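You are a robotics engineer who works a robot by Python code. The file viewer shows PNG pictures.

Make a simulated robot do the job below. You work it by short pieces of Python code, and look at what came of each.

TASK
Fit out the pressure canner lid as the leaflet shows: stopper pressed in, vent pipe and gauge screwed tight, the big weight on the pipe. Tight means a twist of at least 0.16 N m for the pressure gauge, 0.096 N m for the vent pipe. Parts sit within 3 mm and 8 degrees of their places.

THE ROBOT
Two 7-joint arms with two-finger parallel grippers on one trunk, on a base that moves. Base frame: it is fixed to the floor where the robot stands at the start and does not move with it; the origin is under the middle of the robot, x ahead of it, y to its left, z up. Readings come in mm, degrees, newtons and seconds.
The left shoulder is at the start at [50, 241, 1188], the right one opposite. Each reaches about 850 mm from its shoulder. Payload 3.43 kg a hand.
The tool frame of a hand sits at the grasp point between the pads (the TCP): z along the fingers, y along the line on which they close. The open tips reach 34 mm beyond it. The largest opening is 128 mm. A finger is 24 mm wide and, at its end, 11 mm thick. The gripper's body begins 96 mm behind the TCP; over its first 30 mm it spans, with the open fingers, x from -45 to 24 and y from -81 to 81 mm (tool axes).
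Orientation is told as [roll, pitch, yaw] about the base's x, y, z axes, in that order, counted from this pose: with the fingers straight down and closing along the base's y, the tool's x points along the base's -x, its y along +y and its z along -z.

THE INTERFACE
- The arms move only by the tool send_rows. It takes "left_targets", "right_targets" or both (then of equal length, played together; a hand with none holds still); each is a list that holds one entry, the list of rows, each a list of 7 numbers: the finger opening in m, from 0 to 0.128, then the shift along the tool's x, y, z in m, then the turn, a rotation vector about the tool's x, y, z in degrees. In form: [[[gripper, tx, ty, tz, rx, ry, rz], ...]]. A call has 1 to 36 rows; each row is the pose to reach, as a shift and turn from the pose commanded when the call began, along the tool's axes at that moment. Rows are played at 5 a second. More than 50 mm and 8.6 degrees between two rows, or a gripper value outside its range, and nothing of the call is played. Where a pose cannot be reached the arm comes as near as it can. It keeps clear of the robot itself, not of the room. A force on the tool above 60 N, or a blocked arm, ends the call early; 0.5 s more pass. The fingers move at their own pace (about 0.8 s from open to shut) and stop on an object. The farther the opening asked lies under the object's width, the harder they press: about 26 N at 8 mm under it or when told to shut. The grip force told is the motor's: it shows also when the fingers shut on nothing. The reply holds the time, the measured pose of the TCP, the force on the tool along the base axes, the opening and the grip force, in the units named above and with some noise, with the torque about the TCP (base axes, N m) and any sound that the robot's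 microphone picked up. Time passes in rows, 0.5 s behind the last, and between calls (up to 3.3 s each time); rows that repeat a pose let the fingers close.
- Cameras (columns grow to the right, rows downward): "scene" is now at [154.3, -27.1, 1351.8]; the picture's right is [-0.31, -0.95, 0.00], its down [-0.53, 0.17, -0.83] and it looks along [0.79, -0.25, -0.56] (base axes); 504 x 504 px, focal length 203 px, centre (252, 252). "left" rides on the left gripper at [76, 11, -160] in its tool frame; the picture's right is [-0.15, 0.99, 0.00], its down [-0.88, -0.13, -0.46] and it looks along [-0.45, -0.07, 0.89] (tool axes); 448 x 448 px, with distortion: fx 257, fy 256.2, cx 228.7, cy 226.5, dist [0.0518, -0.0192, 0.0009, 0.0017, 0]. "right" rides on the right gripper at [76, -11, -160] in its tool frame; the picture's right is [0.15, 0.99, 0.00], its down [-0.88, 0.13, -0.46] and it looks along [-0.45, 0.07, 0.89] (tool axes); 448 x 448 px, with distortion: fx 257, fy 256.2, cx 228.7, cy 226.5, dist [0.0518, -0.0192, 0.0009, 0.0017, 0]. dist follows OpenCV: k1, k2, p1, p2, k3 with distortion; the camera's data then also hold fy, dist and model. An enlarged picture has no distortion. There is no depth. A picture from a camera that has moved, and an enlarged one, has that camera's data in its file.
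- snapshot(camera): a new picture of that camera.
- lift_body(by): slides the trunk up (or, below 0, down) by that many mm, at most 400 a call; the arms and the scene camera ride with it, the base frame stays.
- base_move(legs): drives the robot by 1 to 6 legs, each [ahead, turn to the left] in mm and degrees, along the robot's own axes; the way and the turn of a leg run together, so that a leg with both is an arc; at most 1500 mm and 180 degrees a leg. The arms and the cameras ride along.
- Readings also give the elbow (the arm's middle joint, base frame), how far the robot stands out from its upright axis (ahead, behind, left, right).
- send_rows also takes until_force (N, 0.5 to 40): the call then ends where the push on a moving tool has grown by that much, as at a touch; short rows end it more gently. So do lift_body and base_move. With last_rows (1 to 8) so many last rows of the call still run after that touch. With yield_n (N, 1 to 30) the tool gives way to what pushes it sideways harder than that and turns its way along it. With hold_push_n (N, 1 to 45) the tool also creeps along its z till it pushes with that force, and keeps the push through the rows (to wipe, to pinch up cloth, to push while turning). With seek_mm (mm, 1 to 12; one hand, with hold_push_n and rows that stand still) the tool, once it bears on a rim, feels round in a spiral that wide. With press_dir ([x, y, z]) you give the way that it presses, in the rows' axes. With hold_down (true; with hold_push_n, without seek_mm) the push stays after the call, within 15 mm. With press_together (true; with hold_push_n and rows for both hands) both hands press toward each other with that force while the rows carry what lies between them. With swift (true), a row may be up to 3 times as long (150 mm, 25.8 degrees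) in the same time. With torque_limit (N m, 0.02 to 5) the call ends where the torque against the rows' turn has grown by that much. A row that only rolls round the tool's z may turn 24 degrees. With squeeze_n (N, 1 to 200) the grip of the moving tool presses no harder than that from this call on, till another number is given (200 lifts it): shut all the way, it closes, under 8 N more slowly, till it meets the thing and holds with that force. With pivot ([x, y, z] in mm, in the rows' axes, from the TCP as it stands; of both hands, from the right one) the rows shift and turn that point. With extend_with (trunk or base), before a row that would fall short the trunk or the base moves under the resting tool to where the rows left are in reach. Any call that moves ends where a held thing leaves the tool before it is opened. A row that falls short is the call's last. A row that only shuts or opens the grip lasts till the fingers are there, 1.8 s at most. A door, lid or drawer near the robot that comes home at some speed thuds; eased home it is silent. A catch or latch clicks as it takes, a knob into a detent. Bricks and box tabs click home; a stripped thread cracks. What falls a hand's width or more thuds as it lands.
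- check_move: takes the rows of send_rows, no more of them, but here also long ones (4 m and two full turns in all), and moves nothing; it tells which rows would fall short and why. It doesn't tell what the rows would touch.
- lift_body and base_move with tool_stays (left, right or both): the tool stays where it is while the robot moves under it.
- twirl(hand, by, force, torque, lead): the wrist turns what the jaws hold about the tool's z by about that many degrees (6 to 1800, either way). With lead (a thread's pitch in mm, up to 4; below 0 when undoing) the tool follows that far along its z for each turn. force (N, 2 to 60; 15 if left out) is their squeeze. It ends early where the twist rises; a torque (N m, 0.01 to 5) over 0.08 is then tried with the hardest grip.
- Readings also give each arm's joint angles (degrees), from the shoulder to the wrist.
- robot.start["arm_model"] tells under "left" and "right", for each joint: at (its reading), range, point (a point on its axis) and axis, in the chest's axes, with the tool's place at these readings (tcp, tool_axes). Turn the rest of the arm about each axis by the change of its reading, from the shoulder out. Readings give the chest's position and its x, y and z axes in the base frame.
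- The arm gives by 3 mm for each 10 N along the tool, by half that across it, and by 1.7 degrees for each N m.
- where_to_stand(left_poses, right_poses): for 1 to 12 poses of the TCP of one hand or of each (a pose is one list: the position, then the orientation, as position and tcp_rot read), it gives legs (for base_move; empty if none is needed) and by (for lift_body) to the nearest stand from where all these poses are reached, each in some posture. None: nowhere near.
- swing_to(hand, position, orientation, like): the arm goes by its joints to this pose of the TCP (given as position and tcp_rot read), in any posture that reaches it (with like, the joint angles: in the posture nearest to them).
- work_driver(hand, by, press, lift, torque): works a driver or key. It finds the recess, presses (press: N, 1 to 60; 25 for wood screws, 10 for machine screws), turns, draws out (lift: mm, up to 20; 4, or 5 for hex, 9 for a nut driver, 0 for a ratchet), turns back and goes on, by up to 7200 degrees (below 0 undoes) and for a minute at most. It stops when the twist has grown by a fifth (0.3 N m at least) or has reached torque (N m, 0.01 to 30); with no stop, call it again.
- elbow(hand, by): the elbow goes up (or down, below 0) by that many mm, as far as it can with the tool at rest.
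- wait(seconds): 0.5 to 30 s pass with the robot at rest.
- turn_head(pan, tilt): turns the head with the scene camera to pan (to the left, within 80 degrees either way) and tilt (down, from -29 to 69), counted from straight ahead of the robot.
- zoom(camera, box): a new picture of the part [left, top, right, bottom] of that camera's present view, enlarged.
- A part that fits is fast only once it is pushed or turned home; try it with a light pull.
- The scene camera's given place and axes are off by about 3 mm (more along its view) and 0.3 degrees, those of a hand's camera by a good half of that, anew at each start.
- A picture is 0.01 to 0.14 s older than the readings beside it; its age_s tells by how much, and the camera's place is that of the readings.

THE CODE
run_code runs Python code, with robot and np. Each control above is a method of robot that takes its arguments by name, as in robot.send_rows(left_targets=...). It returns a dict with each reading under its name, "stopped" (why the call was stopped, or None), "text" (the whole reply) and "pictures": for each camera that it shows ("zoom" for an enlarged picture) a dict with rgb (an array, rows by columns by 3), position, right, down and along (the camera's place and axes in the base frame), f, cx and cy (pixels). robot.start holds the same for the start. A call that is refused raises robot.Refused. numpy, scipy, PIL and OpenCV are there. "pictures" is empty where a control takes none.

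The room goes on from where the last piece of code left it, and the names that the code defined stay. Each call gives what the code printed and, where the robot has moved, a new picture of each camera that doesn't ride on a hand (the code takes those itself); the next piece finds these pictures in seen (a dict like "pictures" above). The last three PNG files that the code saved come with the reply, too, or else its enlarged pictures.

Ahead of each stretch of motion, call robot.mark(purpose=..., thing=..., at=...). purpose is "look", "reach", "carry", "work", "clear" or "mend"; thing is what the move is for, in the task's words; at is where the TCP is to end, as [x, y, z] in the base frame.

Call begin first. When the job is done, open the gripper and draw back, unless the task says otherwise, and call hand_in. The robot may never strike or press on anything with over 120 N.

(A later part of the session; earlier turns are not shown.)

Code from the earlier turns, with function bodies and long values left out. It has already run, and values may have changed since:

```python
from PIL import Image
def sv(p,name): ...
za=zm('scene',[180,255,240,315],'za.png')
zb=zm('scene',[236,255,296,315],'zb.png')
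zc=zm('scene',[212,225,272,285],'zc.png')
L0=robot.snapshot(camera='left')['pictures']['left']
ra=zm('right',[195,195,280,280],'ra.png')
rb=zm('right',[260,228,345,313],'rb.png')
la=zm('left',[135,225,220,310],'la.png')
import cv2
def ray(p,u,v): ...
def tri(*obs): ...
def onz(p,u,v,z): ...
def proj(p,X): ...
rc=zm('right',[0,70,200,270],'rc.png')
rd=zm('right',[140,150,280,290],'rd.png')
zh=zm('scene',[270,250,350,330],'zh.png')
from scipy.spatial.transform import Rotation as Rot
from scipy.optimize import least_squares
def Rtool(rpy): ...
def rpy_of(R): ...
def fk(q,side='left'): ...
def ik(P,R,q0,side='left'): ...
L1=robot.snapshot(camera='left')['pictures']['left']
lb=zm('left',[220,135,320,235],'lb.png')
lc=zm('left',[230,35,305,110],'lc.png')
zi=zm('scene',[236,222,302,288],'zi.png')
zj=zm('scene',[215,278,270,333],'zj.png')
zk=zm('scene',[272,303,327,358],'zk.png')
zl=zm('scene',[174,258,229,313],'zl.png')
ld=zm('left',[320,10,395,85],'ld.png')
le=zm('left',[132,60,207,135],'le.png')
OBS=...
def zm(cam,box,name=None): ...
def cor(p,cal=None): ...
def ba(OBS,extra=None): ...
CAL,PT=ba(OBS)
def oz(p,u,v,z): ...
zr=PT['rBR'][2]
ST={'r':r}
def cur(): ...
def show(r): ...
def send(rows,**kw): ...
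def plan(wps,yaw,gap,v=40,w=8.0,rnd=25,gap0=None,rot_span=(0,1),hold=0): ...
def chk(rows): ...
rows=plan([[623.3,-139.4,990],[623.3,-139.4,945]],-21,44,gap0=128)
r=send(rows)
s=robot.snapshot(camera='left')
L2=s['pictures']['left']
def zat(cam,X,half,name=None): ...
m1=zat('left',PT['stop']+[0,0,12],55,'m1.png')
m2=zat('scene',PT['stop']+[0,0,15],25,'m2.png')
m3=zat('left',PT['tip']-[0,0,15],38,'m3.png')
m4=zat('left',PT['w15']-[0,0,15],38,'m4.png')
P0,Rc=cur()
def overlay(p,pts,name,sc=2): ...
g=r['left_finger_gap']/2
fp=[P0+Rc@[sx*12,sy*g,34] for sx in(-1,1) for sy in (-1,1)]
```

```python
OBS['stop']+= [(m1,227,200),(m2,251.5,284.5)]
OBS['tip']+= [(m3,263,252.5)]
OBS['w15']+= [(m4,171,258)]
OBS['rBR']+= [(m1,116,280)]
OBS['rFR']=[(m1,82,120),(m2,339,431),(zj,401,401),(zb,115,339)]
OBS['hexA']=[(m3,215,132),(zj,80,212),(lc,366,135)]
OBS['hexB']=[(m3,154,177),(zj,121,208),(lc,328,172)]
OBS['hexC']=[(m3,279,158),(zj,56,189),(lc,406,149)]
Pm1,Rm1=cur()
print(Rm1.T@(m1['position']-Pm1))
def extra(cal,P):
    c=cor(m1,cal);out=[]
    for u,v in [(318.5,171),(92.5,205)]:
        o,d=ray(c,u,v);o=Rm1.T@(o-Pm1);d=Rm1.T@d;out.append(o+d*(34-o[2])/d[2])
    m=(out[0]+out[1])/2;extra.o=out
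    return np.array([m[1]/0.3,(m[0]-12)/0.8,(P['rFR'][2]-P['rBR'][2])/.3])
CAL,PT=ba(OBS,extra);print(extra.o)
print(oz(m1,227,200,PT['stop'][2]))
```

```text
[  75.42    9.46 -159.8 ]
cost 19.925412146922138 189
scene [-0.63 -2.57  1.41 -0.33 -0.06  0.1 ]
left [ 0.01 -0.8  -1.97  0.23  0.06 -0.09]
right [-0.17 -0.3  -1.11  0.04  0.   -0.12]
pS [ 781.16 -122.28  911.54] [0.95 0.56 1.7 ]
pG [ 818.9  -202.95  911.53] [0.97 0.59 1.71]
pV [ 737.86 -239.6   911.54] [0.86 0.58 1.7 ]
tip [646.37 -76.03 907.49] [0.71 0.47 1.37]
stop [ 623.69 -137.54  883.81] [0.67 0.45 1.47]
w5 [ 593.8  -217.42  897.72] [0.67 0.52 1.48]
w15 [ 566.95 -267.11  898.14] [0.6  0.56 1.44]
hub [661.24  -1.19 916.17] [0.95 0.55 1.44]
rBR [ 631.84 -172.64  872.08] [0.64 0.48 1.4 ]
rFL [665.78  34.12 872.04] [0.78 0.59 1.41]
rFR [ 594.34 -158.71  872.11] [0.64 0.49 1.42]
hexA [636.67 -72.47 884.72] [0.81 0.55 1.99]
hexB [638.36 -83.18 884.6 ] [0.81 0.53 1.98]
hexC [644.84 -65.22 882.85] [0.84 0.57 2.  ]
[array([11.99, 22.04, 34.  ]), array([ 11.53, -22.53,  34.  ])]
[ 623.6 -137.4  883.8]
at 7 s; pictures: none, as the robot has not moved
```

```python
rows=plan([[623.6,-137.5,908]],-21,32,v=12)
r=send(rows,until_force=5)
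r=send([[0,0,0,0,0,0,0]])
m5=zat('left',PT['stop'],38,'m5.png')
m6=zat('scene',PT['stop']+[0,0,5],20,'m6.png')
```

```text
time_s: 9.6
left_position: [623.7, -139.9, 910.6]
left_tcp_rot: [0.0, -0.4, -21.2]
left_force: [-0.3, -0.5, 1.0]
left_torque: [-0.03, 0.06, -0.02]
left_finger_gap: 31.9
left_grip_force: 0.1
left_joint angles: [94.5, 42.8, -103.8, 127.9, -94.3, 79.5, -90.2]
left joints allow a turn about the tool's z of: [80.0, -260.0]
chest position: [257.1, -124.5, 1188.5]
stopped in row 4 (left hand): the force on the tool changed by as much as was asked; the commanded pose now lies on the row's line, as far along as the tool got | stopped: stopped in row 4 (left hand): the force on the tool changed by as much as was asked; the commanded pose now lies on the row's line, as far along as the tool got
time_s: 10.3
left_position: [623.8, -139.9, 910.6]
left_tcp_rot: [0.0, -0.3, -21.2]
left_force: [0.2, 0.7, 0.6]
left_mean force: [0.13, -0.18, 0.06]
left_torque: [0.0, 0.01, -0.02]
left_finger_gap: 17.5
left_grip_force: 25.6
left_joint angles: [94.5, 42.9, -103.8, 127.9, -94.3, 79.5, -90.2]
left joints allow a turn about the tool's z of: [80.0, -260.0]
chest position: [257.2, -124.6, 1188.5] | stopped: None
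at 10 s; pictures: scene, m5.png, m6.png
```

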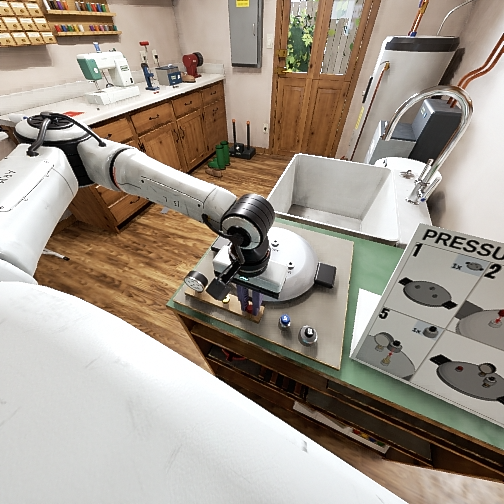

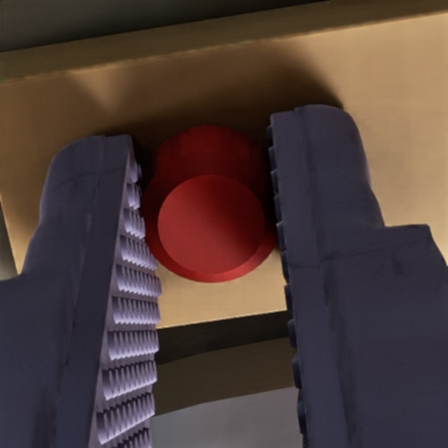

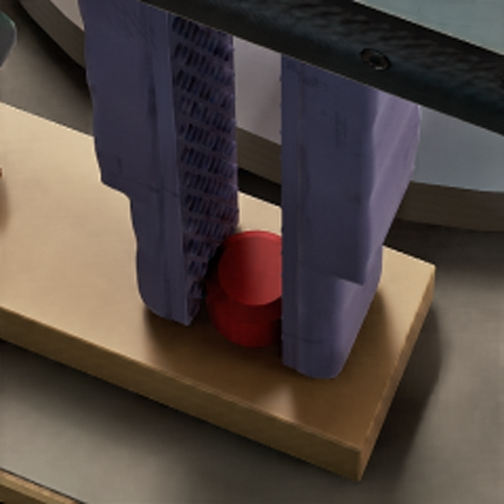

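```python
P0,Rc=cur()
X,e=tri((cor(m5),211,224),(cor(m6),255,269));print(X,e,Rc.T@(X-P0))
print('rack corners now',oz(m6,361,450,872),oz(m6,435,265,872),'before',oz(m2,339,431,872),oz(zj,454,266,872))
print('stopper scene now',oz(m6,255,269,884),'before',oz(m2,251.5,284.5,884),oz(zj,321,267,884))
def intool(p,u,v,z):
    P0,Rc=cur();o,d=ray(cor(p),u,v);o=Rc.T@(o-P0);d=Rc.T@d;return o+d*(z-o[2])/d[2]
print(Rc.T@(m5['position']-P0),Rc.T@m5['along'])
print(intool(m5,271,114,34),intool(m5,130,135,34),intool(m5,211,224,24))
print('finger corners',[Rc.T@(tri((cor(m5),*a),(cor(m6),*b))[0]-P0) for a,b in [((271,114),(189,325)),((130,135),(284,367))]])
```

```text
[ 621.6 -138.2  887.9] [0.1, 0.1] [ 2.78  0.79 22.69]
rack corners now [ 594.3 -158.7  872. ] [ 631.6 -172.5  872. ] before [ 594.1 -158.6  872. ] [ 631.5 -172.5  872. ]
stopper scene now [ 623.5 -138.   884. ] before [ 623.8 -137.2  884. ] [ 624.  -137.4  884. ]
[  75.66   10.55 -159.5 ] [-0.45 -0.07  0.89]
[12.68 10.43 34.  ] [12.48 -8.76 34.  ] [ 2.17  0.76 24.  ]
finger corners [array([12.19, 10.47, 35.94]), array([11.6 , -9.04, 38.04])]
at 10 s; pictures: none, as the robot has not moved
```

```python
Pm5,Rm5=cur()
OBS['stop2']=[(m5,211,224),(m6,255,269)]
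def fing(p,Pm,Rm,uvs,cal):
    c=cor(p,cal);out=[]
    for u,v in uvs:
        o,d=ray(c,u,v);o=Rm.T@(o-Pm);d=Rm.T@d;out.append(o+d*(34-o[2])/d[2])
    return (out[0]+out[1])/2
def extra(cal,P):
    a=fing(m1,Pm1,Rm1,[(318.5,171),(92.5,205)],cal);b=fing(m5,Pm5,Rm5,[(271,114),(130,135)],cal)
    return np.array([a[1]/0.6,(a[0]-12)/0.8,b[1]/0.6,(b[0]-12)/0.8,(P['rFR'][2]-P['rBR'][2])/.3,(P['rBR'][2]-875.8)/0.7])
CAL,PT=ba(OBS,extra)
print(intool(m5,211,224,23))
offS=intool(m5,211,224,23);offS[1]=0;offS[2]=0
tgt=PT['pS']-Rtool([0,0,-21])@offS
P0,Rc=cur()
zc_=PT['pS'][2]+34+26
rows=plan([[P0[0],P0[1],zc_+12],[tgt[0],tgt[1],zc_+12],[tgt[0],tgt[1],zc_]],-21,0,v=28,rnd=35)
print(len(rows),np.array(rows)[:5]*1000);chk(rows)
robot.mark(purpose='carry',thing='stopper',at=[float(tgt[0]),float(tgt[1]),float(PT['pS'][2]+35)])
r=send(rows)
P0,Rc=cur()
m7=zat('left',P0-[0,0,48],40,'m7.png')
m8=zat('scene',P0-[0,0,48],18,'m8.png')
```

```text
cost 22.180622217059693 198
scene [-0.82 -1.86 -0.46 -0.11 -0.02  0.09]
left [-0.54  0.   -4.02  0.24  0.07 -0.09]
right [-0.24 -0.05 -1.98 -0.01  0.01 -0.12]
pS [ 780.16 -122.6   914.82] [0.86 0.59 1.09]
pG [ 817.89 -203.14  914.82] [0.89 0.6  1.1 ]
pV [ 736.9  -239.67  914.81] [0.78 0.58 1.09]
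tip [645.81 -76.35 909.91] [0.63 0.5  0.92]
stop [ 623.13 -137.79  886.41] [0.6  0.47 0.99]
w5 [ 593.24 -217.55  900.27] [0.61 0.51 1.02]
w15 [ 566.41 -267.14  900.68] [0.54 0.55 0.95]
hub [660.81  -1.57 918.4 ] [0.89 0.58 1.09]
rBR [ 631.13 -172.82  875.07] [0.54 0.48 0.62]
rFL [665.08  33.56 874.98] [0.68 0.63 0.68]
rFR [ 593.68 -158.88  875.06] [0.55 0.5  0.68]
hexA [636.05 -72.86 887.47] [0.74 0.59 1.64]
hexB [637.74 -83.54 887.34] [0.74 0.56 1.63]
hexC [644.21 -65.62 885.59] [0.77 0.61 1.64]
stop2 [ 620.94 -138.39  890.77] [1.34 0.6  2.96]
[ 2.03  0.21 23.  ]
11 [[  0.    -0.06   0.   -10.79  -0.04  20.68 -13.79]
 [  0.    -0.14   0.   -27.65  -0.08  45.32 -30.21]
 [  0.    -0.78   0.27 -49.18  -0.13  73.03 -48.69]
 [  0.   -11.31   5.62 -70.24  -0.18 102.94 -68.62]
 [  0.   -34.31  17.41 -76.04  -0.23 134.17 -89.44]]
every row is in reach
time_s: 12.9
left_position: [783.9, -119.5, 973.2]
left_tcp_rot: [0.4, 0.2, -20.6]
left_force: [-0.6, 0.2, -0.2]
left_torque: [0.0, -0.05, -0.01]
left_finger_gap: 17.5
left_grip_force: 26.1
left_joint angles: [99.0, 47.4, -97.9, 100.1, -84.4, 88.1, -122.7]
left joints allow a turn about the tool's z of: [50.0, -290.0]
chest position: [257.2, -124.5, 1188.0] | stopped: None
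at 13 s; pictures: scene, m7.png, m8.png
```

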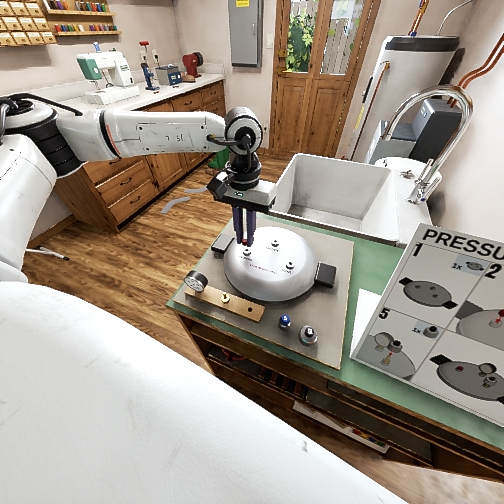

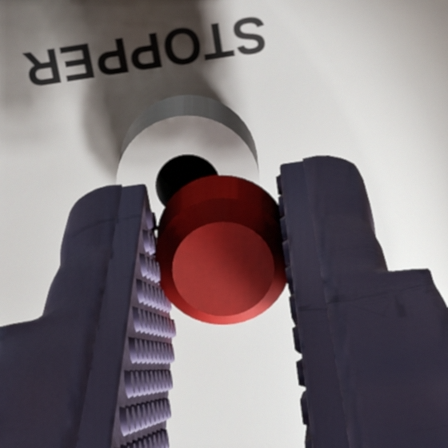

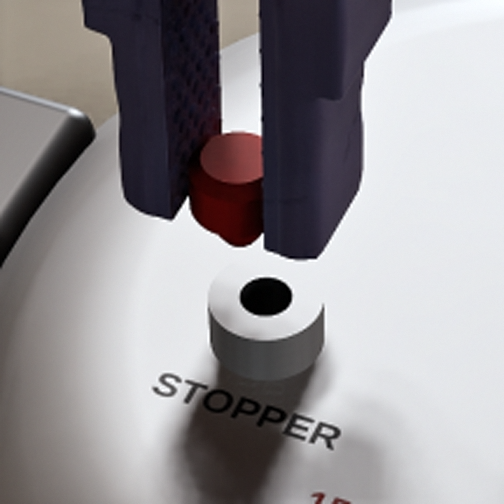

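```python
P0,Rc=cur()
def circ(p,uvs,z):
    Q=np.array([oz(p,u,v,z)[:2] for u,v in uvs]);A=np.c_[2*Q,np.ones(len(Q))];s=np.linalg.lstsq(A,(Q**2).sum(1),rcond=None)[0]
    return s[:2],2*np.sqrt(s[2]+s[0]**2+s[1]**2)
H,e=tri((cor(m7),187,183),(cor(m8),266,296.5));S,e2=tri((cor(m7),223,268),(cor(m8),238,157));print(H,e,S,e2,H-S,Rc.T@(S-P0))
print(circ(m7,[(156,186),(164,163),(186,154),(208,162),(217,175)],915),circ(m7,[(116,184),(130,144),(185,115),(235,131),(258,176)],915))
print(intool(m7,223,268,23),P0+Rc@intool(m7,223,268,23),oz(m8,266,296.5,915),oz(m8,238,157,P0[2]-23))
o,d=ray(cor(m8),240,240);t=np.linalg.norm(S[:2]-o[:2])/np.linalg.norm(d[:2]);print('stem tip',o+d*t,S)
```

```text
[ 778.1 -122.8  917. ] [0.0, 0.0] [ 780.7 -118.   953.1] [0.0, 0.0] [ -2.6  -4.8 -36.1] [ 3.45  0.14 20.11]
(array([ 778.76, -123.16]), np.float64(10.083356163063018)) (array([ 778.88, -123.06]), np.float64(23.040151445653876))
[ 2.33 -0.05 23.  ] [ 781.68 -118.55  950.21] [ 779.9 -122.7  915. ] [ 783.6 -117.8  950.2]
stem tip [ 780.69 -117.84  930.3 ] [ 780.7 -118.   953.1]
at 13 s; pictures: none, as the robot has not moved
```

```python
def rel(ds,gap=0,rz=None):
    P0,Rc=cur();return [[gap/1000,*(Rc.T@np.array(d,float)/1000),0,0,0 if rz is None else rz[i]] for i,d in enumerate(ds)]
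r=send(rel([[-2,-3.4,-3],[-2.8,-4.7,-7],[-2.8,-4.7,-11],[-2.8,-4.7,-14],[-2.8,-4.7,-17],[-2.8,-4.7,-20],[-2.8,-4.7,-22.5],[-2.8,-4.7,-25]]),until_force=6)
P0,Rc=cur()
m7=zat('left',P0-[0,0,40],40,'m7.png')
m8=zat('scene',P0-[0,0,40],18,'m8.png')
```

```text
time_s: 14.8
left_position: [780.0, -125.6, 950.4]
left_tcp_rot: [0.5, 0.1, -20.5]
left_force: [2.2, 1.0, 1.5]
left_torque: [0.01, -0.07, -0.02]
left_finger_gap: 17.5
left_grip_force: 26.6
left_joint angles: [96.5, 46.6, -98.8, 100.3, -86.5, 85.7, -121.6]
left joints allow a turn about the tool's z of: [50.0, -290.0]
chest position: [257.2, -124.4, 1188.0] | stopped: None
at 15 s; pictures: scene, m7.png, m8.png
```

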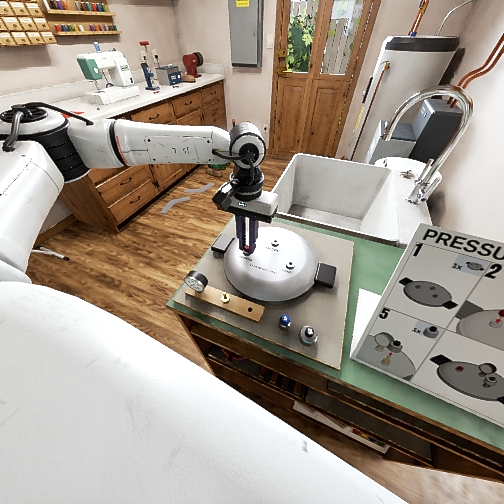

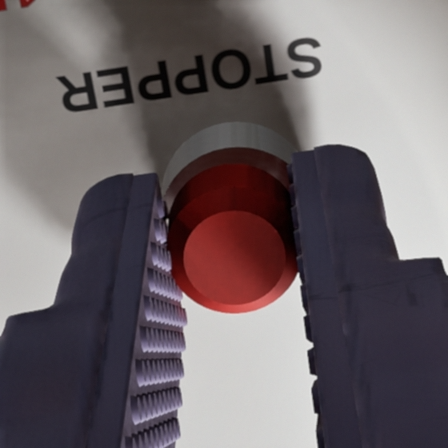

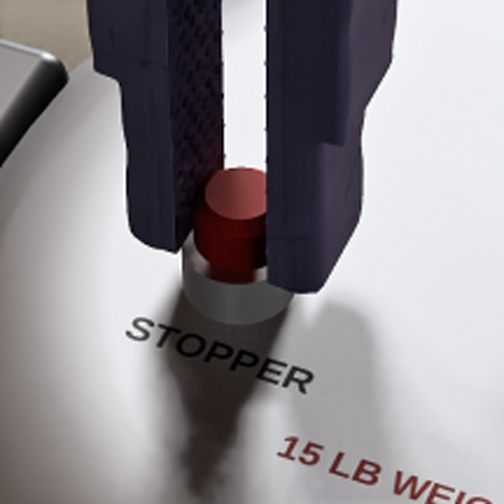

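```python
robot.mark(purpose='work',thing='stopper',at=[780.5,-125,947])
r=send([[0,0,0,0,0,0,0]]*7,hold_push_n=25)
P0,Rc=cur()
m7=zat('left',P0-[0,0,40],40,'m7.png')
m8=zat('scene',P0-[0,0,40],18,'m8.png')
```

```text
time_s: 16.3
left_position: [781.0, -125.8, 950.3]
left_tcp_rot: [0.2, -0.3, -20.6]
left_force: [1.5, 5.8, 22.8]
left_mean force: [1.39, 5.1, 20.76]
left_torque: [0.01, 0.13, 0.0]
left_finger_gap: 17.5
left_grip_force: 26.0
left_joint angles: [96.1, 46.8, -98.5, 100.1, -86.8, 85.4, -121.8]
left joints allow a turn about the tool's z of: [50.0, -290.0]
chest position: [256.1, -124.6, 1188.0] | stopped: None
at 16 s; pictures: scene, m7.png, m8.png
```

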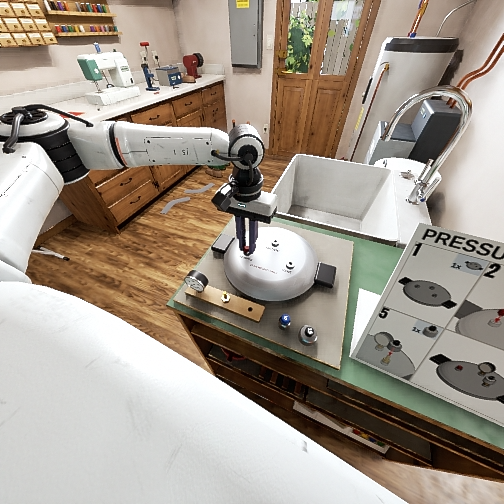

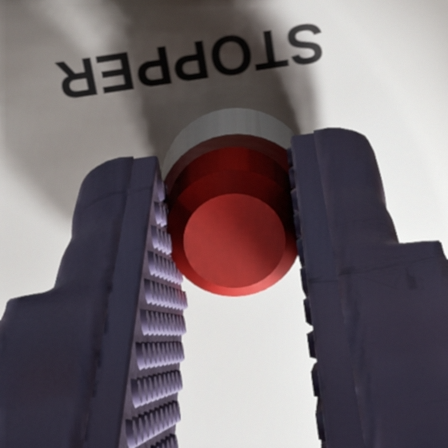

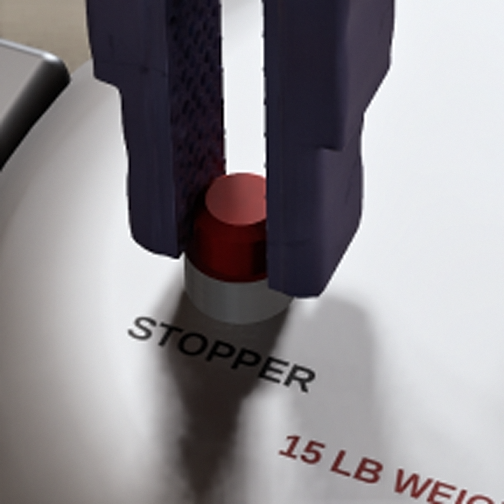

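```python
r=robot.wait(seconds=0.5);ST['r']=r;show(r)
```

```text
time_s: 16.8
left_position: [781.0, -125.9, 950.3]
left_tcp_rot: [0.2, -0.3, -20.6]
left_force: [1.5, 5.5, 23.2]
left_mean force: [1.53, 5.25, 23.65]
left_torque: [0.02, 0.15, 0.0]
left_finger_gap: 17.5
left_grip_force: 25.9
left_joint angles: [96.1, 46.8, -98.5, 100.1, -86.8, 85.4, -121.8]
chest position: [256.0, -124.6, 1188.1] | stopped: None
at 17 s; pictures: scene
```

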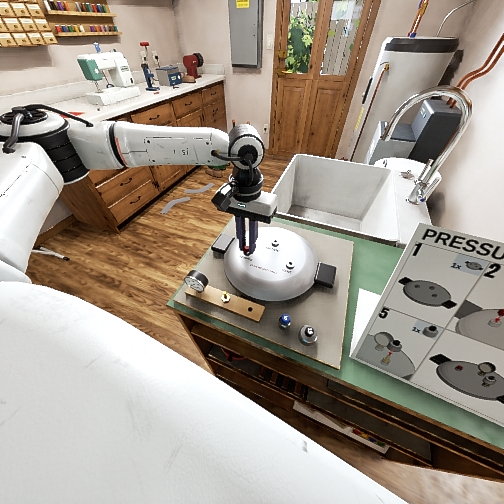

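```python
robot.mark(purpose='work',thing='stopper',at=[781,-125,951])
r=send(rel([[0,0.4,4],[0,0.7,7],[0,0.7,9],[0,0.7,9],[0,0.7,9]]))
```

```text
time_s: 17.9
left_position: [781.1, -126.0, 950.3]
left_tcp_rot: [0.4, 0.0, -20.6]
left_force: [0.3, 1.8, 7.7]
left_mean force: [0.02, 1.67, 7.38]
left_torque: [-0.03, 0.04, 0.02]
left_finger_gap: 17.5
left_grip_force: 26.2
left_joint angles: [96.1, 46.8, -98.5, 100.2, -86.6, 85.6, -121.8]
left joints allow a turn about the tool's z of: [50.0, -290.0]
chest position: [256.9, -124.4, 1187.0] | stopped: None
at 18 s; pictures: scene
```

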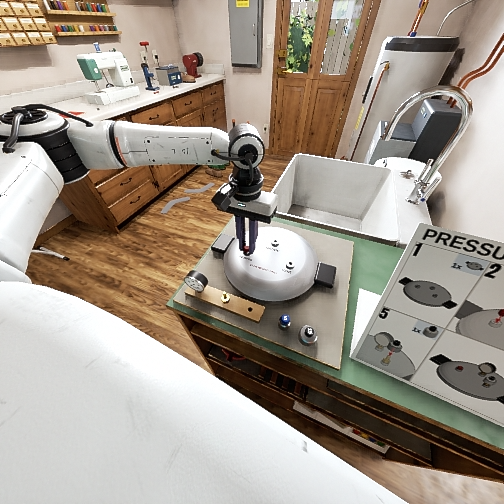

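```python
r=send(rel([[0,0,3.5],[0,0,6.3],[0,0,6.3],[0,0,6.3]]))
```

```text
time_s: 18.8
left_position: [780.4, -126.3, 951.9]
left_tcp_rot: [0.3, 0.2, -20.7]
left_force: [0.5, -0.4, 0.2]
left_mean force: [0.42, 1.08, 0.27]
left_torque: [-0.01, -0.03, 0.02]
left_finger_gap: 17.5
left_grip_force: 26.7
left_joint angles: [96.4, 46.7, -98.3, 100.2, -86.4, 86.1, -121.7]
left joints allow a turn about the tool's z of: [50.0, -290.0]
chest position: [257.2, -124.8, 1187.7] | stopped: None
at 19 s; pictures: scene
```

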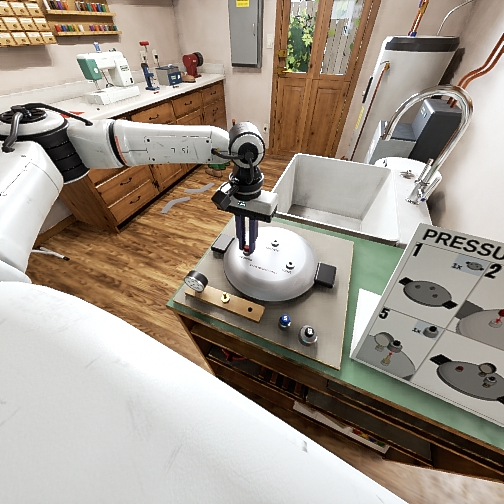

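```python
m7p,m8p=m7,m8
m7=zat('left',np.array([781,-125.8,910.3]),38,'m7.png')
m8=zat('scene',np.array([781,-125.8,910.3]),18,'m8.png')
Image.fromarray(np.hstack([cv2.resize(p['rgb'][150:340,140:330],None,fx=3,fy=3,interpolation=cv2.INTER_CUBIC) for p in (m8p,m8)])).save('cmp.png')
```

```text
at 19 s; pictures: m7.png, m8.png, cmp.png
```

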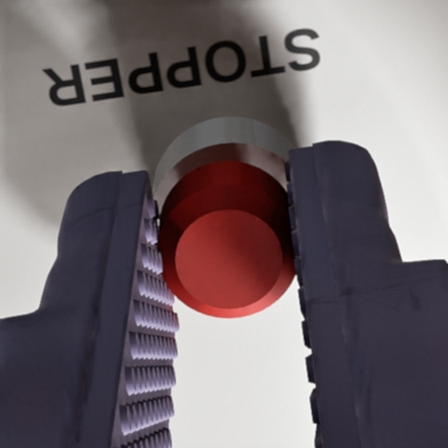

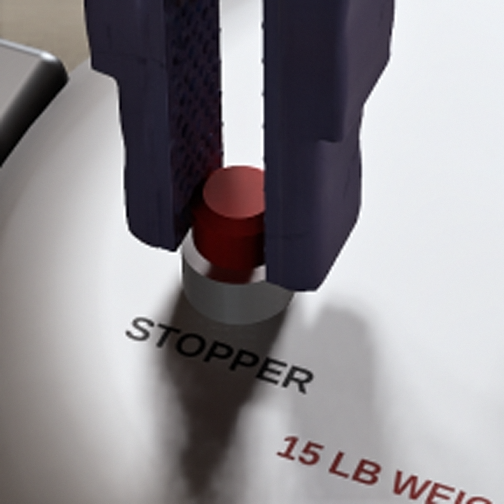

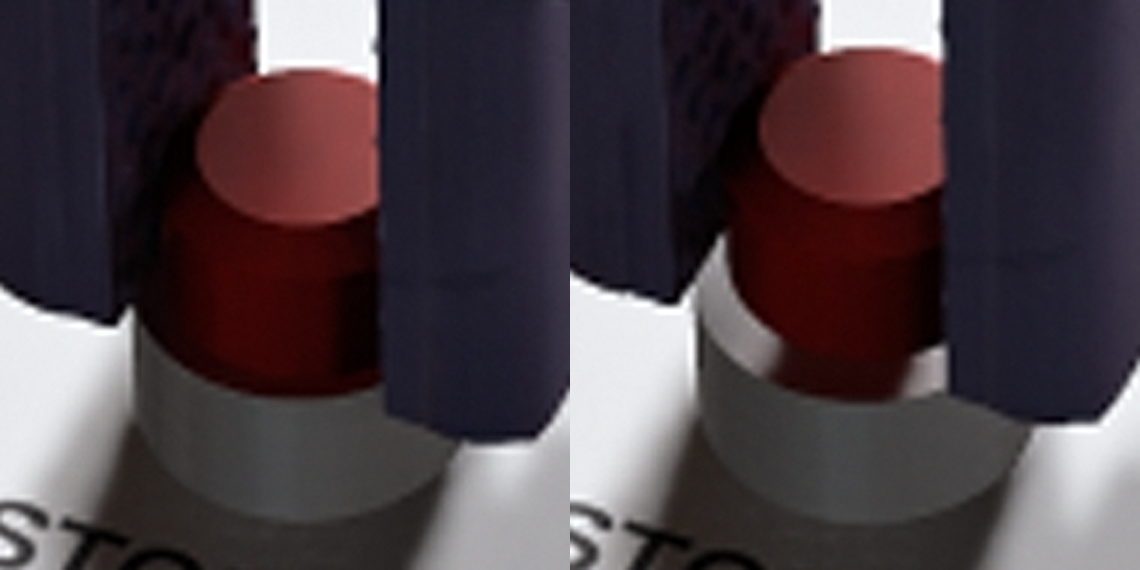

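```python
robot.mark(purpose='mend',thing='stopper',at=[778.7,-124.6,953.8])
r=send(rel([[0,0,0],[0,0,0],[0,0,0],[-1.7,1.6,1.9],[-1.7,1.6,1.9]],gap=26))
m7=zat('left',np.array([781,-125.8,910.3]),38,'m7.png')
m8=zat('scene',np.array([781,-125.8,910.3]),18,'m8.png')
```

```text
time_s: 20.4
left_position: [778.7, -123.5, 954.9]
left_tcp_rot: [0.3, 0.1, -20.7]
left_force: [0.5, -0.4, 0.5]
left_torque: [-0.03, -0.02, 0.0]
left_finger_gap: 25.6
left_grip_force: 0.1
left_joint angles: [96.5, 47.1, -98.2, 100.8, -86.3, 86.2, -121.5]
left joints allow a turn about the tool's z of: [50.0, -290.0]
chest position: [257.2, -124.7, 1187.7] | stopped: None
at 20 s; pictures: scene, m7.png, m8.png
```

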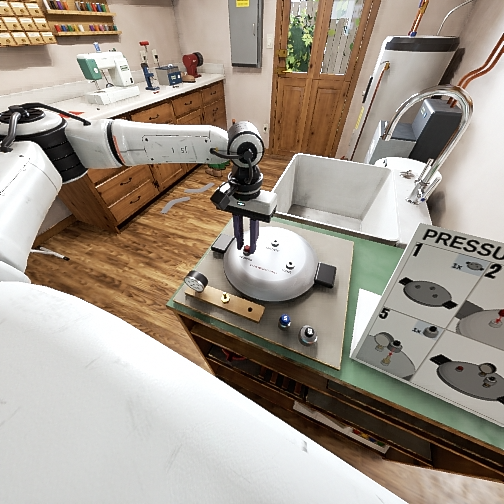

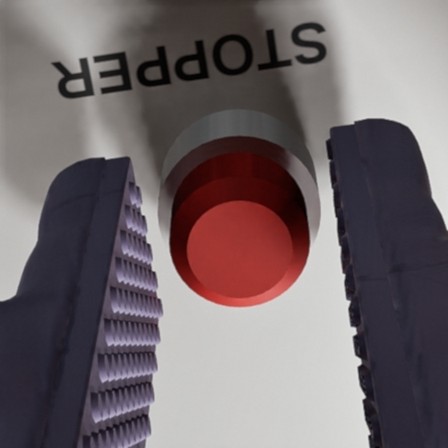

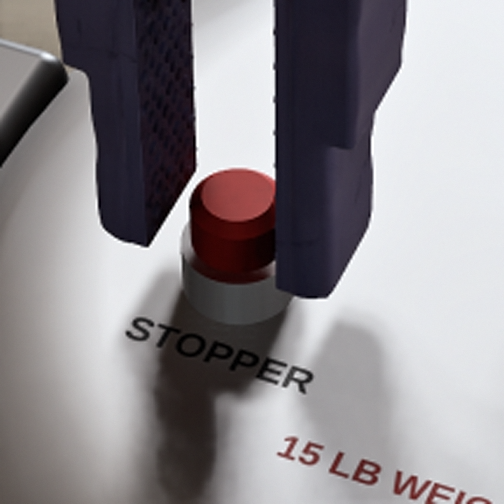

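```python
r=send([[0,0,0,0,0,0,0]])
robot.mark(purpose='work',thing='stopper',at=[778.7,-123.5,952.5])
r=send([[0,0,0,0,0,0,0]]*8,hold_push_n=28)
m7=zat('left',np.array([781,-125.8,910.3]),38,'m7.png')
m8=zat('scene',np.array([781,-125.8,910.3]),18,'m8.png')
```

```text
time_s: 21.2
left_position: [778.7, -123.9, 953.8]
left_tcp_rot: [0.3, 0.1, -20.7]
left_force: [0.3, -1.1, -0.2]
left_mean force: [0.02, 0.24, 0.19]
left_torque: [-0.02, -0.01, 0.01]
left_finger_gap: 17.5
left_grip_force: 26.1
left_joint angles: [96.5, 47.0, -98.2, 100.7, -86.3, 86.3, -121.5]
left joints allow a turn about the tool's z of: [50.0, -290.0]
chest position: [257.2, -124.8, 1187.7] | stopped: None
time_s: 23.0
left_position: [779.1, -124.4, 950.4]
left_tcp_rot: [0.5, -0.3, -20.6]
left_force: [0.1, 6.0, 28.7]
left_mean force: [-0.4, 4.09, 20.89]
left_torque: [0.1, 0.08, 0.0]
left_finger_gap: 17.5
left_grip_force: 26.4
left_joint angles: [95.8, 47.0, -98.1, 100.6, -87.2, 85.6, -121.4]
left joints allow a turn about the tool's z of: [50.0, -290.0]
chest position: [254.8, -124.0, 1187.3]
heard: snap | stopped: None
at 23 s; pictures: scene, m7.png, m8.png
```

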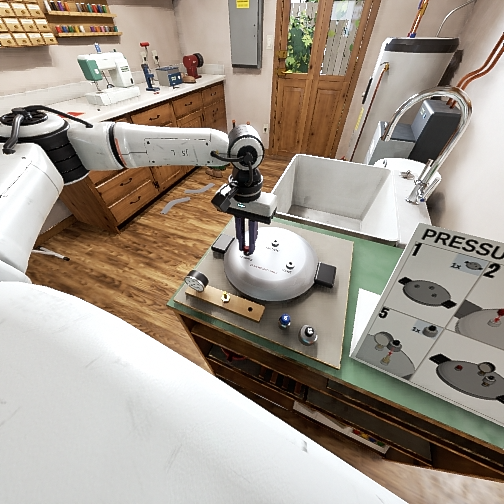

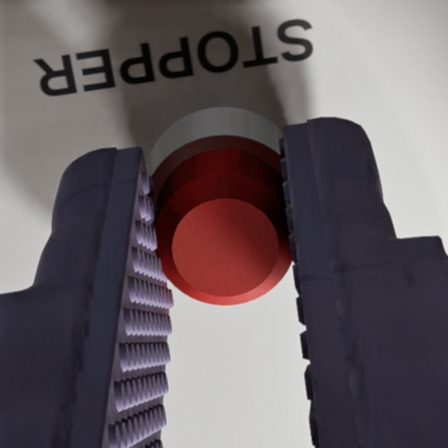

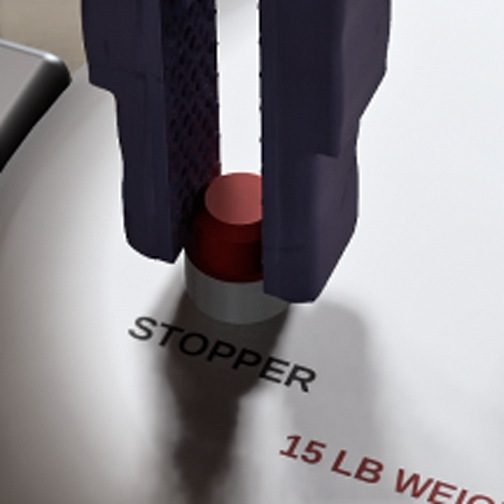

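```python
robot.mark(purpose='work',thing='stopper',at=[779,-124,951])
r=send(rel([[0,0,6],[0,0,12],[0,0,15.5],[0,0,17.3],[0,0,17.3],[0,0,17.3]]))
```

```text
time_s: 24.3
left_position: [779.4, -124.4, 950.5]
left_tcp_rot: [0.3, 0.1, -20.6]
left_force: [-0.9, -2.3, -2.6]
left_mean force: [-0.51, -1.54, -2.1]
left_torque: [-0.02, 0.0, -0.03]
left_finger_gap: 17.5
left_grip_force: 26.0
left_joint angles: [95.9, 47.0, -97.9, 100.8, -86.9, 86.0, -121.4]
left joints allow a turn about the tool's z of: [50.0, -290.0]
chest position: [258.5, -125.1, 1187.9] | stopped: None
at 24 s; pictures: scene
```

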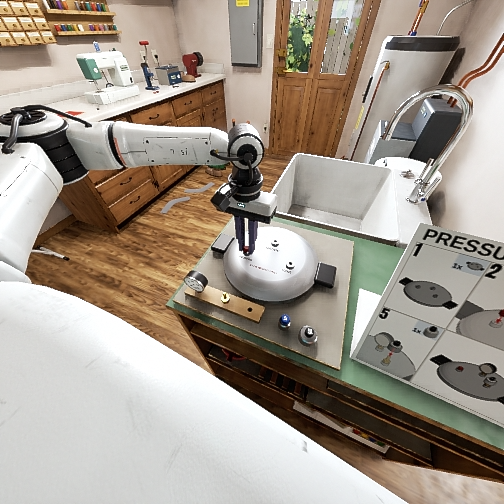

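```python
P0,Rc=cur()
robot.mark(purpose='clear',thing='stopper',at=[779.4,-124.4,985])
r=send(rel([[0,0,0]],gap=34))
P0,Rc=cur()
rows=plan([[P0[0],P0[1],990],[644.4,-77.7,990],[644.4,-77.7,936]],38.4,36,v=32,rnd=30,rot_span=(0.12,0.88))
print(len(rows));chk(rows)
robot.mark(purpose='reach',thing='vent pipe',at=[644.4,-77.7,913])
r=send(rows)
n1=zat('left',np.array([644.4,-77.7,897]),45,'n1.png')
n2=zat('scene',np.array([644.4,-77.7,897]),22,'n2.png')
m9=zat('scene',np.array([781,-125.8,910.3]),18,'m9.png')
```

```text
time_s: 25.1
left_position: [780.6, -123.7, 953.6]
left_tcp_rot: [0.3, 0.1, -20.6]
left_force: [-0.5, 0.4, -0.1]
left_mean force: [-0.86, -0.86, -3.48]
left_torque: [-0.01, 0.03, 0.01]
left_finger_gap: 33.7
left_grip_force: 0.0
left_joint angles: [96.2, 47.2, -97.8, 100.7, -86.6, 86.4, -121.6]
left joints allow a turn about the tool's z of: [50.0, -290.0]
chest position: [258.1, -125.0, 1188.1] | stopped: None
12
every row is in reach
time_s: 27.9
left_position: [642.3, -77.3, 935.2]
left_tcp_rot: [0.0, 0.1, 38.2]
left_force: [-0.1, 0.4, 0.1]
left_torque: [0.02, -0.04, 0.01]
left_finger_gap: 36.7
left_grip_force: 0.1
left_joint angles: [96.5, 58.0, -100.7, 133.7, -91.1, 83.8, -40.5]
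left joints allow a turn about the tool's z of: [130.0, -210.0]
chest position: [257.4, -124.4, 1186.6] | stopped: None
at 28 s; pictures: scene, n1.png, n2.png, m9.png
```

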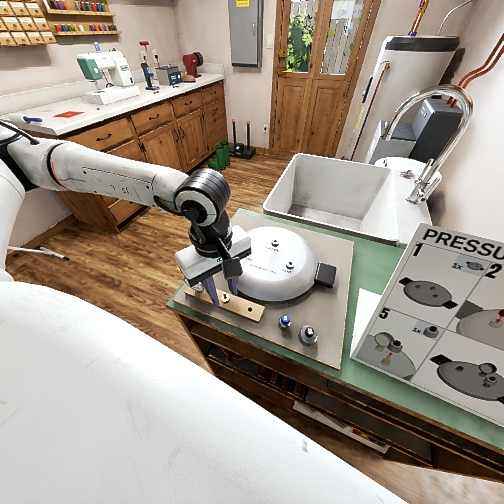

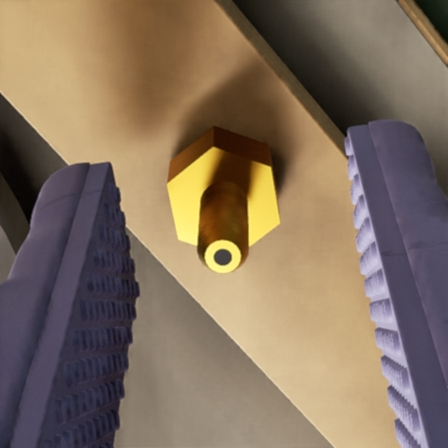

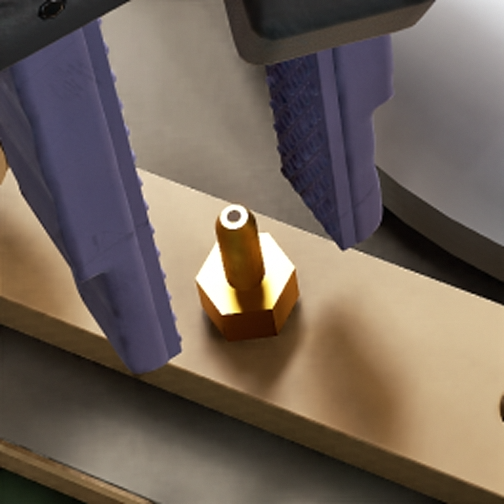

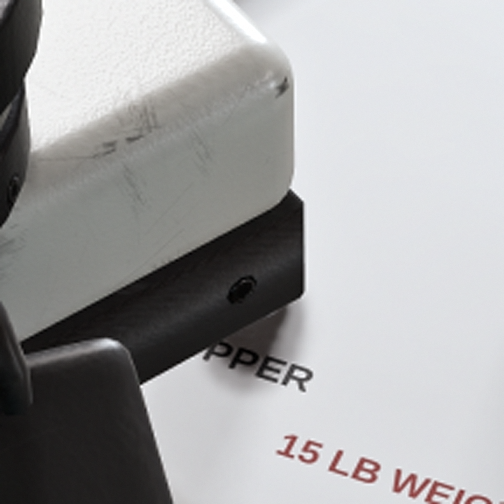

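```python
P0,Rc=cur()
X,e=tri((cor(n1),222.5,256.5),(cor(n2),234,216));print(X,e,Rc.T@(X-P0))
for z in (910,911,912): print(z,intool(n1,222.5,256.5,P0[2]-z),oz(n1,222.5,256.5,z))
hx=[oz(n1,u,v,888.3) for u,v in [(167,183),(213,147),(271,167),(279,222),(178,239)]];print(hx,(hx[0]+hx[2]+hx[3]+hx[4])/4)
print(np.degrees(np.arctan2(*(hx[2]-hx[0])[1::-1])),np.degrees(np.arctan2(*(hx[3]-hx[4])[1::-1])),np.linalg.norm(hx[2]-hx[0]))
print(intool(n1,347,127,34),intool(n1,111,162,34))
```

```text
[645.5 -76.9 910. ] [0.7, 0.7] [-2.81 -1.66 25.2 ]
910 [-2.22 -2.11 25.2 ] [645.3 -77.6 910. ]
911 [-1.79 -2.04 24.2 ] [644.9 -77.8 911. ]
912 [-1.36 -1.97 23.2 ] [644.6 -78.  912. ]
[array([646.3, -88.4, 888.3]), array([636.6, -84.6, 888.3]), array([634.7, -74.1, 888.3]), array([642.8, -67.7, 888.3]), array([654.6, -81.6, 888.3])] [644.6  -77.95 888.3 ]
129.04857772112038 130.32862196465064 18.413310403075222
[13.46 20.38 34.  ] [ 13.15 -18.18  34.  ]
at 28 s; pictures: none, as the robot has not moved
```

```python
Pn1,Rn1=cur()
sets=[(L0,np.array(robot.start['left_position']),Rtool(robot.start['left_tcp_rot'])),(L1,np.array([688.5,-213,1162.1]),Rtool([0,-.1,-25.8])),(m1,Pm1,Rm1),(m5,Pm5,Rm5),(n1,Pn1,Rn1)]
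cp=np.array([R.T@(p['position']-P) for p,P,R in sets]);print(cp,cp.mean(0))
rr=Rot.from_matrix([R.T@np.c_[p['right'],p['down'],p['along']] for p,P,R in sets]);CM=rr.mean().as_matrix();print((rr*rr.mean().inv()).as_rotvec(degrees=True))
CP=cp.mean(0)
def tcam(p):
    q=dict(p);q['position']=CP;q['right'],q['down'],q['along']=CM.T;return cor(q)
def it(p,u,v,z):
    o,d=ray(tcam(p),u,v);return o+d*(z-o[2])/d[2]
for p,a,b in [(m1,(318.5,171),(92.5,205)),(m5,(271,114),(130,135)),(n1,(347,127),(111,162))]:
    print((it(p,*a,34)+it(p,*b,34))/2)
print(it(n1,222.5,256.5,935.2-911),sum(it(n1,u,v,935.2-888.3) for u,v in [(167,183),(271,167),(279,222),(178,239)])/4)
print(it(m5,211,224,22),it(m7,225,245,22))
```

```text
[[  77.02   10.62 -159.65]
 [  74.01   10.07 -158.43]
 [  75.42    9.46 -159.8 ]
 [  75.66   10.55 -159.5 ]
 [  77.37   11.67 -160.07]] [  75.9    10.48 -159.49]
[[-0.02  0.08 -0.03]
 [ 0.04 -0.03  0.06]
 [-0.01 -0.03  0.02]
 [-0.01  0.05 -0.07]
 [ 0.   -0.07  0.02]]
[12.07  0.2  34.  ]
[12.26  0.04 34.  ]
[12.28 -0.03 34.  ]
[-2.76 -3.15 24.2 ] [-2.47 -3.06 46.9 ]
[ 2.5   0.06 22.  ] [ 1.16  0.16 22.  ]
at 28 s; pictures: none, as the robot has not moved
```

```python
def trows(L,gap): return [[gap/1000,x/1000,y/1000,z/1000,0,0,a] for x,y,z,a in L]
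r=send(trows([(-1.6,-1.8,7,-0.7),(-2.8,-3.1,16,-1.2),(-2.8,-3.1,22,-1.2)],30))
r=send(trows([(0,0,0,0)],0))
n3=zat('left',np.array([645,-77.7,893]),40,'n3.png')
n4=zat('scene',np.array([645,-77.7,890]),20,'n4.png')
```

```text
time_s: 28.8
left_position: [645.9, -78.1, 913.4]
left_tcp_rot: [0.2, 0.2, 39.4]
left_force: [-0.3, -0.1, 1.1]
left_torque: [0.0, 0.0, 0.0]
left_finger_gap: 29.6
left_grip_force: 0.0
left_joint angles: [94.3, 57.3, -103.7, 132.2, -95.0, 81.0, -39.8]
left joints allow a turn about the tool's z of: [130.0, -210.0]
chest position: [258.1, -124.4, 1188.7] | stopped: None
time_s: 29.6
left_position: [645.7, -78.2, 913.6]
left_tcp_rot: [0.2, 0.2, 39.4]
left_force: [0.9, 0.1, 0.5]
left_mean force: [-0.37, 0.19, -0.14]
left_torque: [-0.04, -0.01, -0.03]
left_finger_gap: 19.7
left_grip_force: 26.1
left_joint angles: [94.3, 57.3, -103.7, 132.3, -95.0, 81.0, -39.7]
left joints allow a turn about the tool's z of: [130.0, -210.0]
chest position: [257.9, -124.4, 1188.7] | stopped: None
at 30 s; pictures: scene, n3.png, n4.png
```

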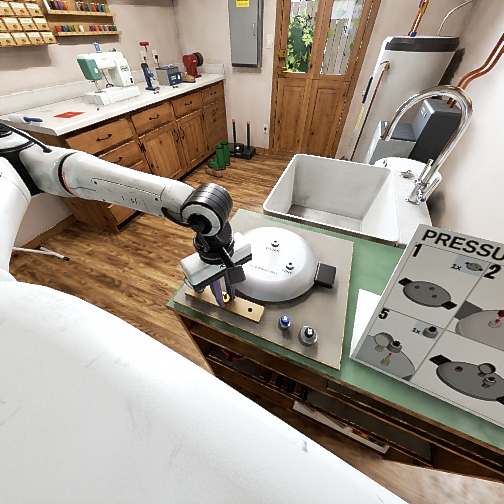

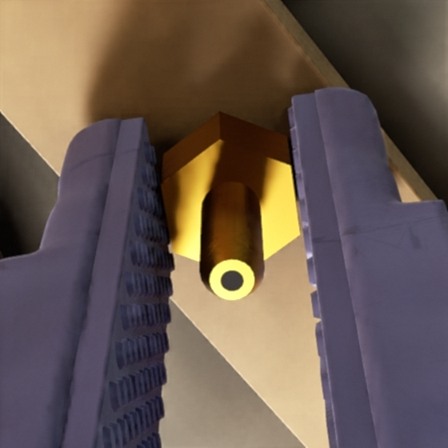

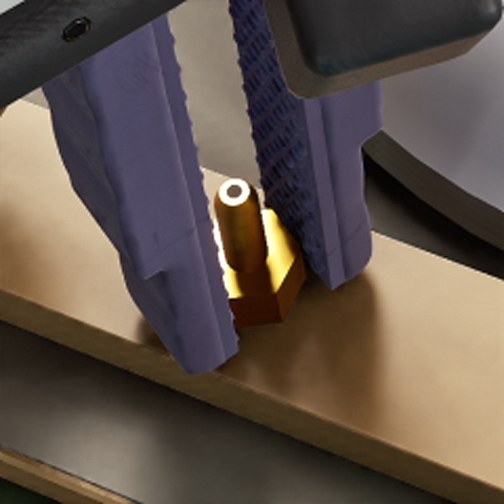

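```python
print(it(n3,231.5,280,2.6),it(n3,220,139,25.3),it(n3,220,111,37.3))
P0,Rc=cur()
rows=plan([[P0[0],P0[1],995],[736.2,-240.8,995],[736.2,-240.8,980]],39.4,0,v=28,rnd=35)
print(len(rows));chk(rows)
robot.mark(purpose='carry',thing='vent pipe',at=[736.2,-240.8,956])
r=send(rows)
P0,Rc=cur()
n5=zat('left',P0-[0,0,40],40,'n5.png')
n6=zat('scene',P0-[0,0,48],18,'n6.png')
m9=zat('scene',np.array([781,-125.8,910.3]),18,'m9.png')
```

```text
[-0.33  0.    2.6 ] [10.56  0.09 25.3 ] [10.54  0.07 37.3 ]
13
every row is in reach
time_s: 32.7
left_position: [737.9, -242.9, 979.7]
left_tcp_rot: [-0.4, 0.0, 39.4]
left_force: [-0.1, -0.4, -0.3]
left_torque: [0.01, 0.02, -0.03]
left_finger_gap: 19.7
left_grip_force: 26.5
left_joint angles: [98.7, 26.9, -96.8, 91.3, -82.4, 86.8, -51.0]
left joints allow a turn about the tool's z of: [120.0, -240.0]
chest position: [257.1, -124.4, 1186.4] | stopped: None
at 33 s; pictures: scene, n5.png, n6.png, m9.png
```

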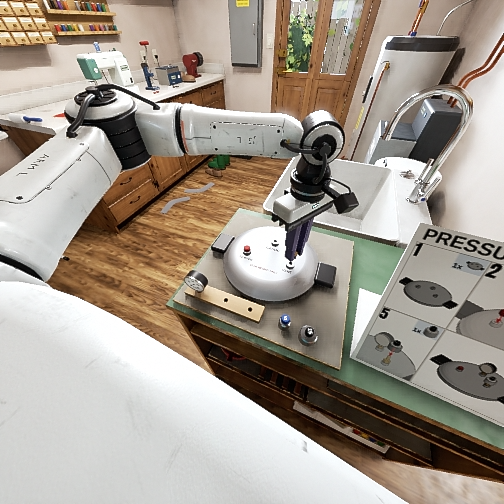

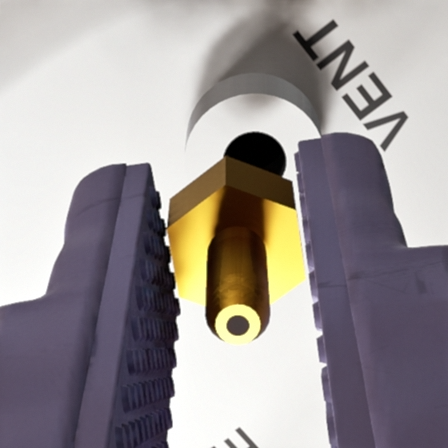

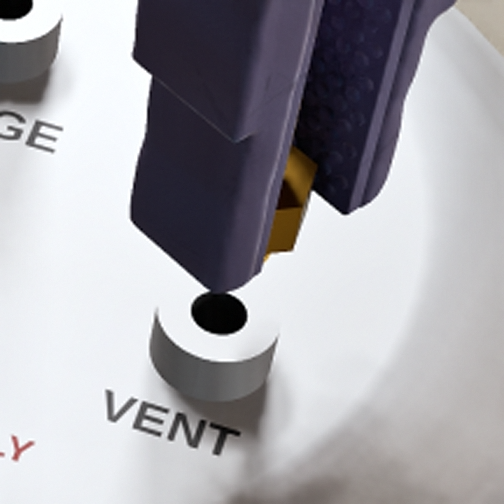

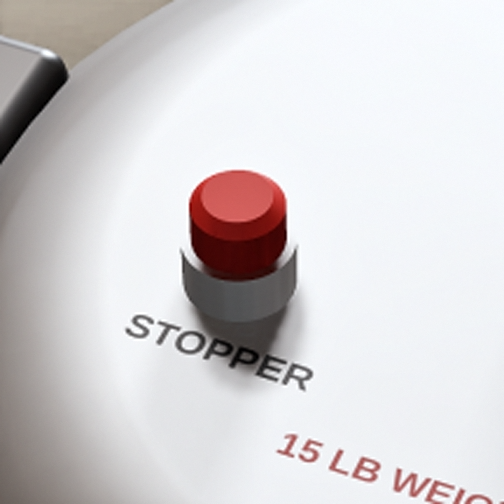

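```python
def circt(p,uvs,z):
    Q=np.array([it(p,u,v,z)[:2] for u,v in uvs]);A=np.c_[2*Q,np.ones(len(Q))];s=np.linalg.lstsq(A,(Q**2).sum(1),rcond=None)[0]
    return s[:2],2*np.sqrt(s[2]+s[0]**2+s[1]**2)
def arc(p,c,r0,r1,angs,sign=1):
    from scipy.ndimage import map_coordinates
    g=cv2.GaussianBlur(p['rgb'].astype(np.float32).mean(2),(0,0),0.8);out=[]
    for a in np.radians(angs):
        rs=np.arange(r0,r1,0.2);u=c[0]+rs*np.cos(a);v=c[1]-rs*np.sin(a)
        d=np.gradient(map_coordinates(g,[v,u],order=3))*sign;i=d.argmax();out.append((u[i]+.5,v[i]+.5))
    return out
h=P0[2]-916.3
a=circt(n5,arc(n5,(255,161),22,38,np.arange(-15,165,10)),h);b=circt(n5,arc(n5,(255,161),58,76,np.arange(35,160,8)),h);print(a,b)
print('pipe',it(n5,237.5,324,2.6),it(n5,226,183,25.3))
dV=Rc@(np.r_[(a[0]+b[0])/2,h]-np.array([-0.2,0,37.3]));print(dV,P0+Rc@np.r_[a[0],h])
```

```text
(array([-0.04,  3.28]), np.float64(10.412051719438576)) (array([1.95, 2.98]), np.float64(20.86133221251828))
pipe [-0.22  0.04  2.6 ] [10.67  0.13 25.3 ]
[ -2.76   1.55 -26.12] [ 736.13 -240.68  916.28]
at 33 s; pictures: none, as the robot has not moved
```

```python
dV=Rc@(np.r_[a[0],h]-np.array([-0.2,0.04,42]));print(dV)
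x,y=dV[:2]
r=send(rel([[.7*x,.7*y,-5],[x,y,-10],[x,y,-15],[x,y,-18],[x,y,-20.5],[x,y,-23],[x,y,-25],[x,y,-27],[x,y,-29]]),until_force=4)
P0,Rc=cur()
n5=zat('left',P0-[0,0,35],40,'n5.png')
n6=zat('scene',PT['pV'],18,'n6.png')
```

```text
[ -2.09   2.29 -21.42]
time_s: 34.8
left_position: [734.4, -238.6, 956.2]
left_tcp_rot: [-0.2, 0.3, 39.2]
left_force: [-0.3, -3.4, 1.1]
left_torque: [-0.02, 0.03, -0.02]
left_finger_gap: 19.7
left_grip_force: 26.0
left_joint angles: [96.6, 27.7, -97.8, 92.7, -84.4, 84.5, -50.5]
left joints allow a turn about the tool's z of: [120.0, -220.0]
chest position: [257.1, -124.7, 1186.4]
stopped in row 8 (left hand): the force on the tool changed by as much as was asked; the commanded pose now lies on the row's line, as far along as the tool got | stopped: stopped in row 8 (left hand): the force on the tool changed by as much as was asked; the commanded pose now lies on the row's line, as far along as the tool got
at 35 s; pictures: scene, n5.png, n6.png
```

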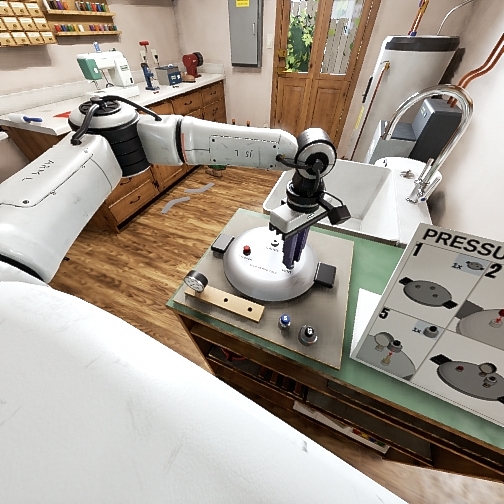

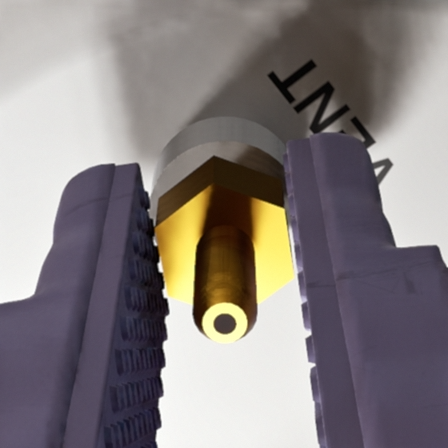

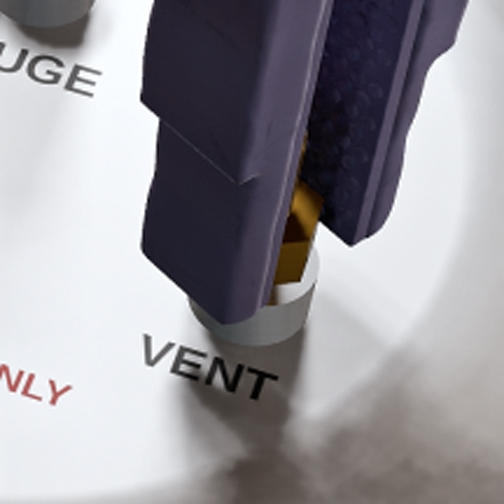

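```python
robot.mark(purpose='work',thing='vent pipe',at=[735,-240,954])
r=send(rel([[0.4,-1.4,0]]*4),hold_push_n=4)
```

```text
time_s: 35.8
left_position: [734.5, -238.5, 956.2]
left_tcp_rot: [-0.3, 0.4, 39.2]
left_force: [-2.0, -1.8, 5.0]
left_mean force: [-1.67, -1.96, 3.98]
left_torque: [-0.02, 0.06, 0.0]
left_finger_gap: 19.7
left_grip_force: 25.8
left_joint angles: [96.5, 27.7, -97.8, 92.6, -84.4, 84.5, -50.7]
left joints allow a turn about the tool's z of: [120.0, -220.0]
chest position: [256.6, -124.5, 1186.4] | stopped: None
at 36 s; pictures: scene
```

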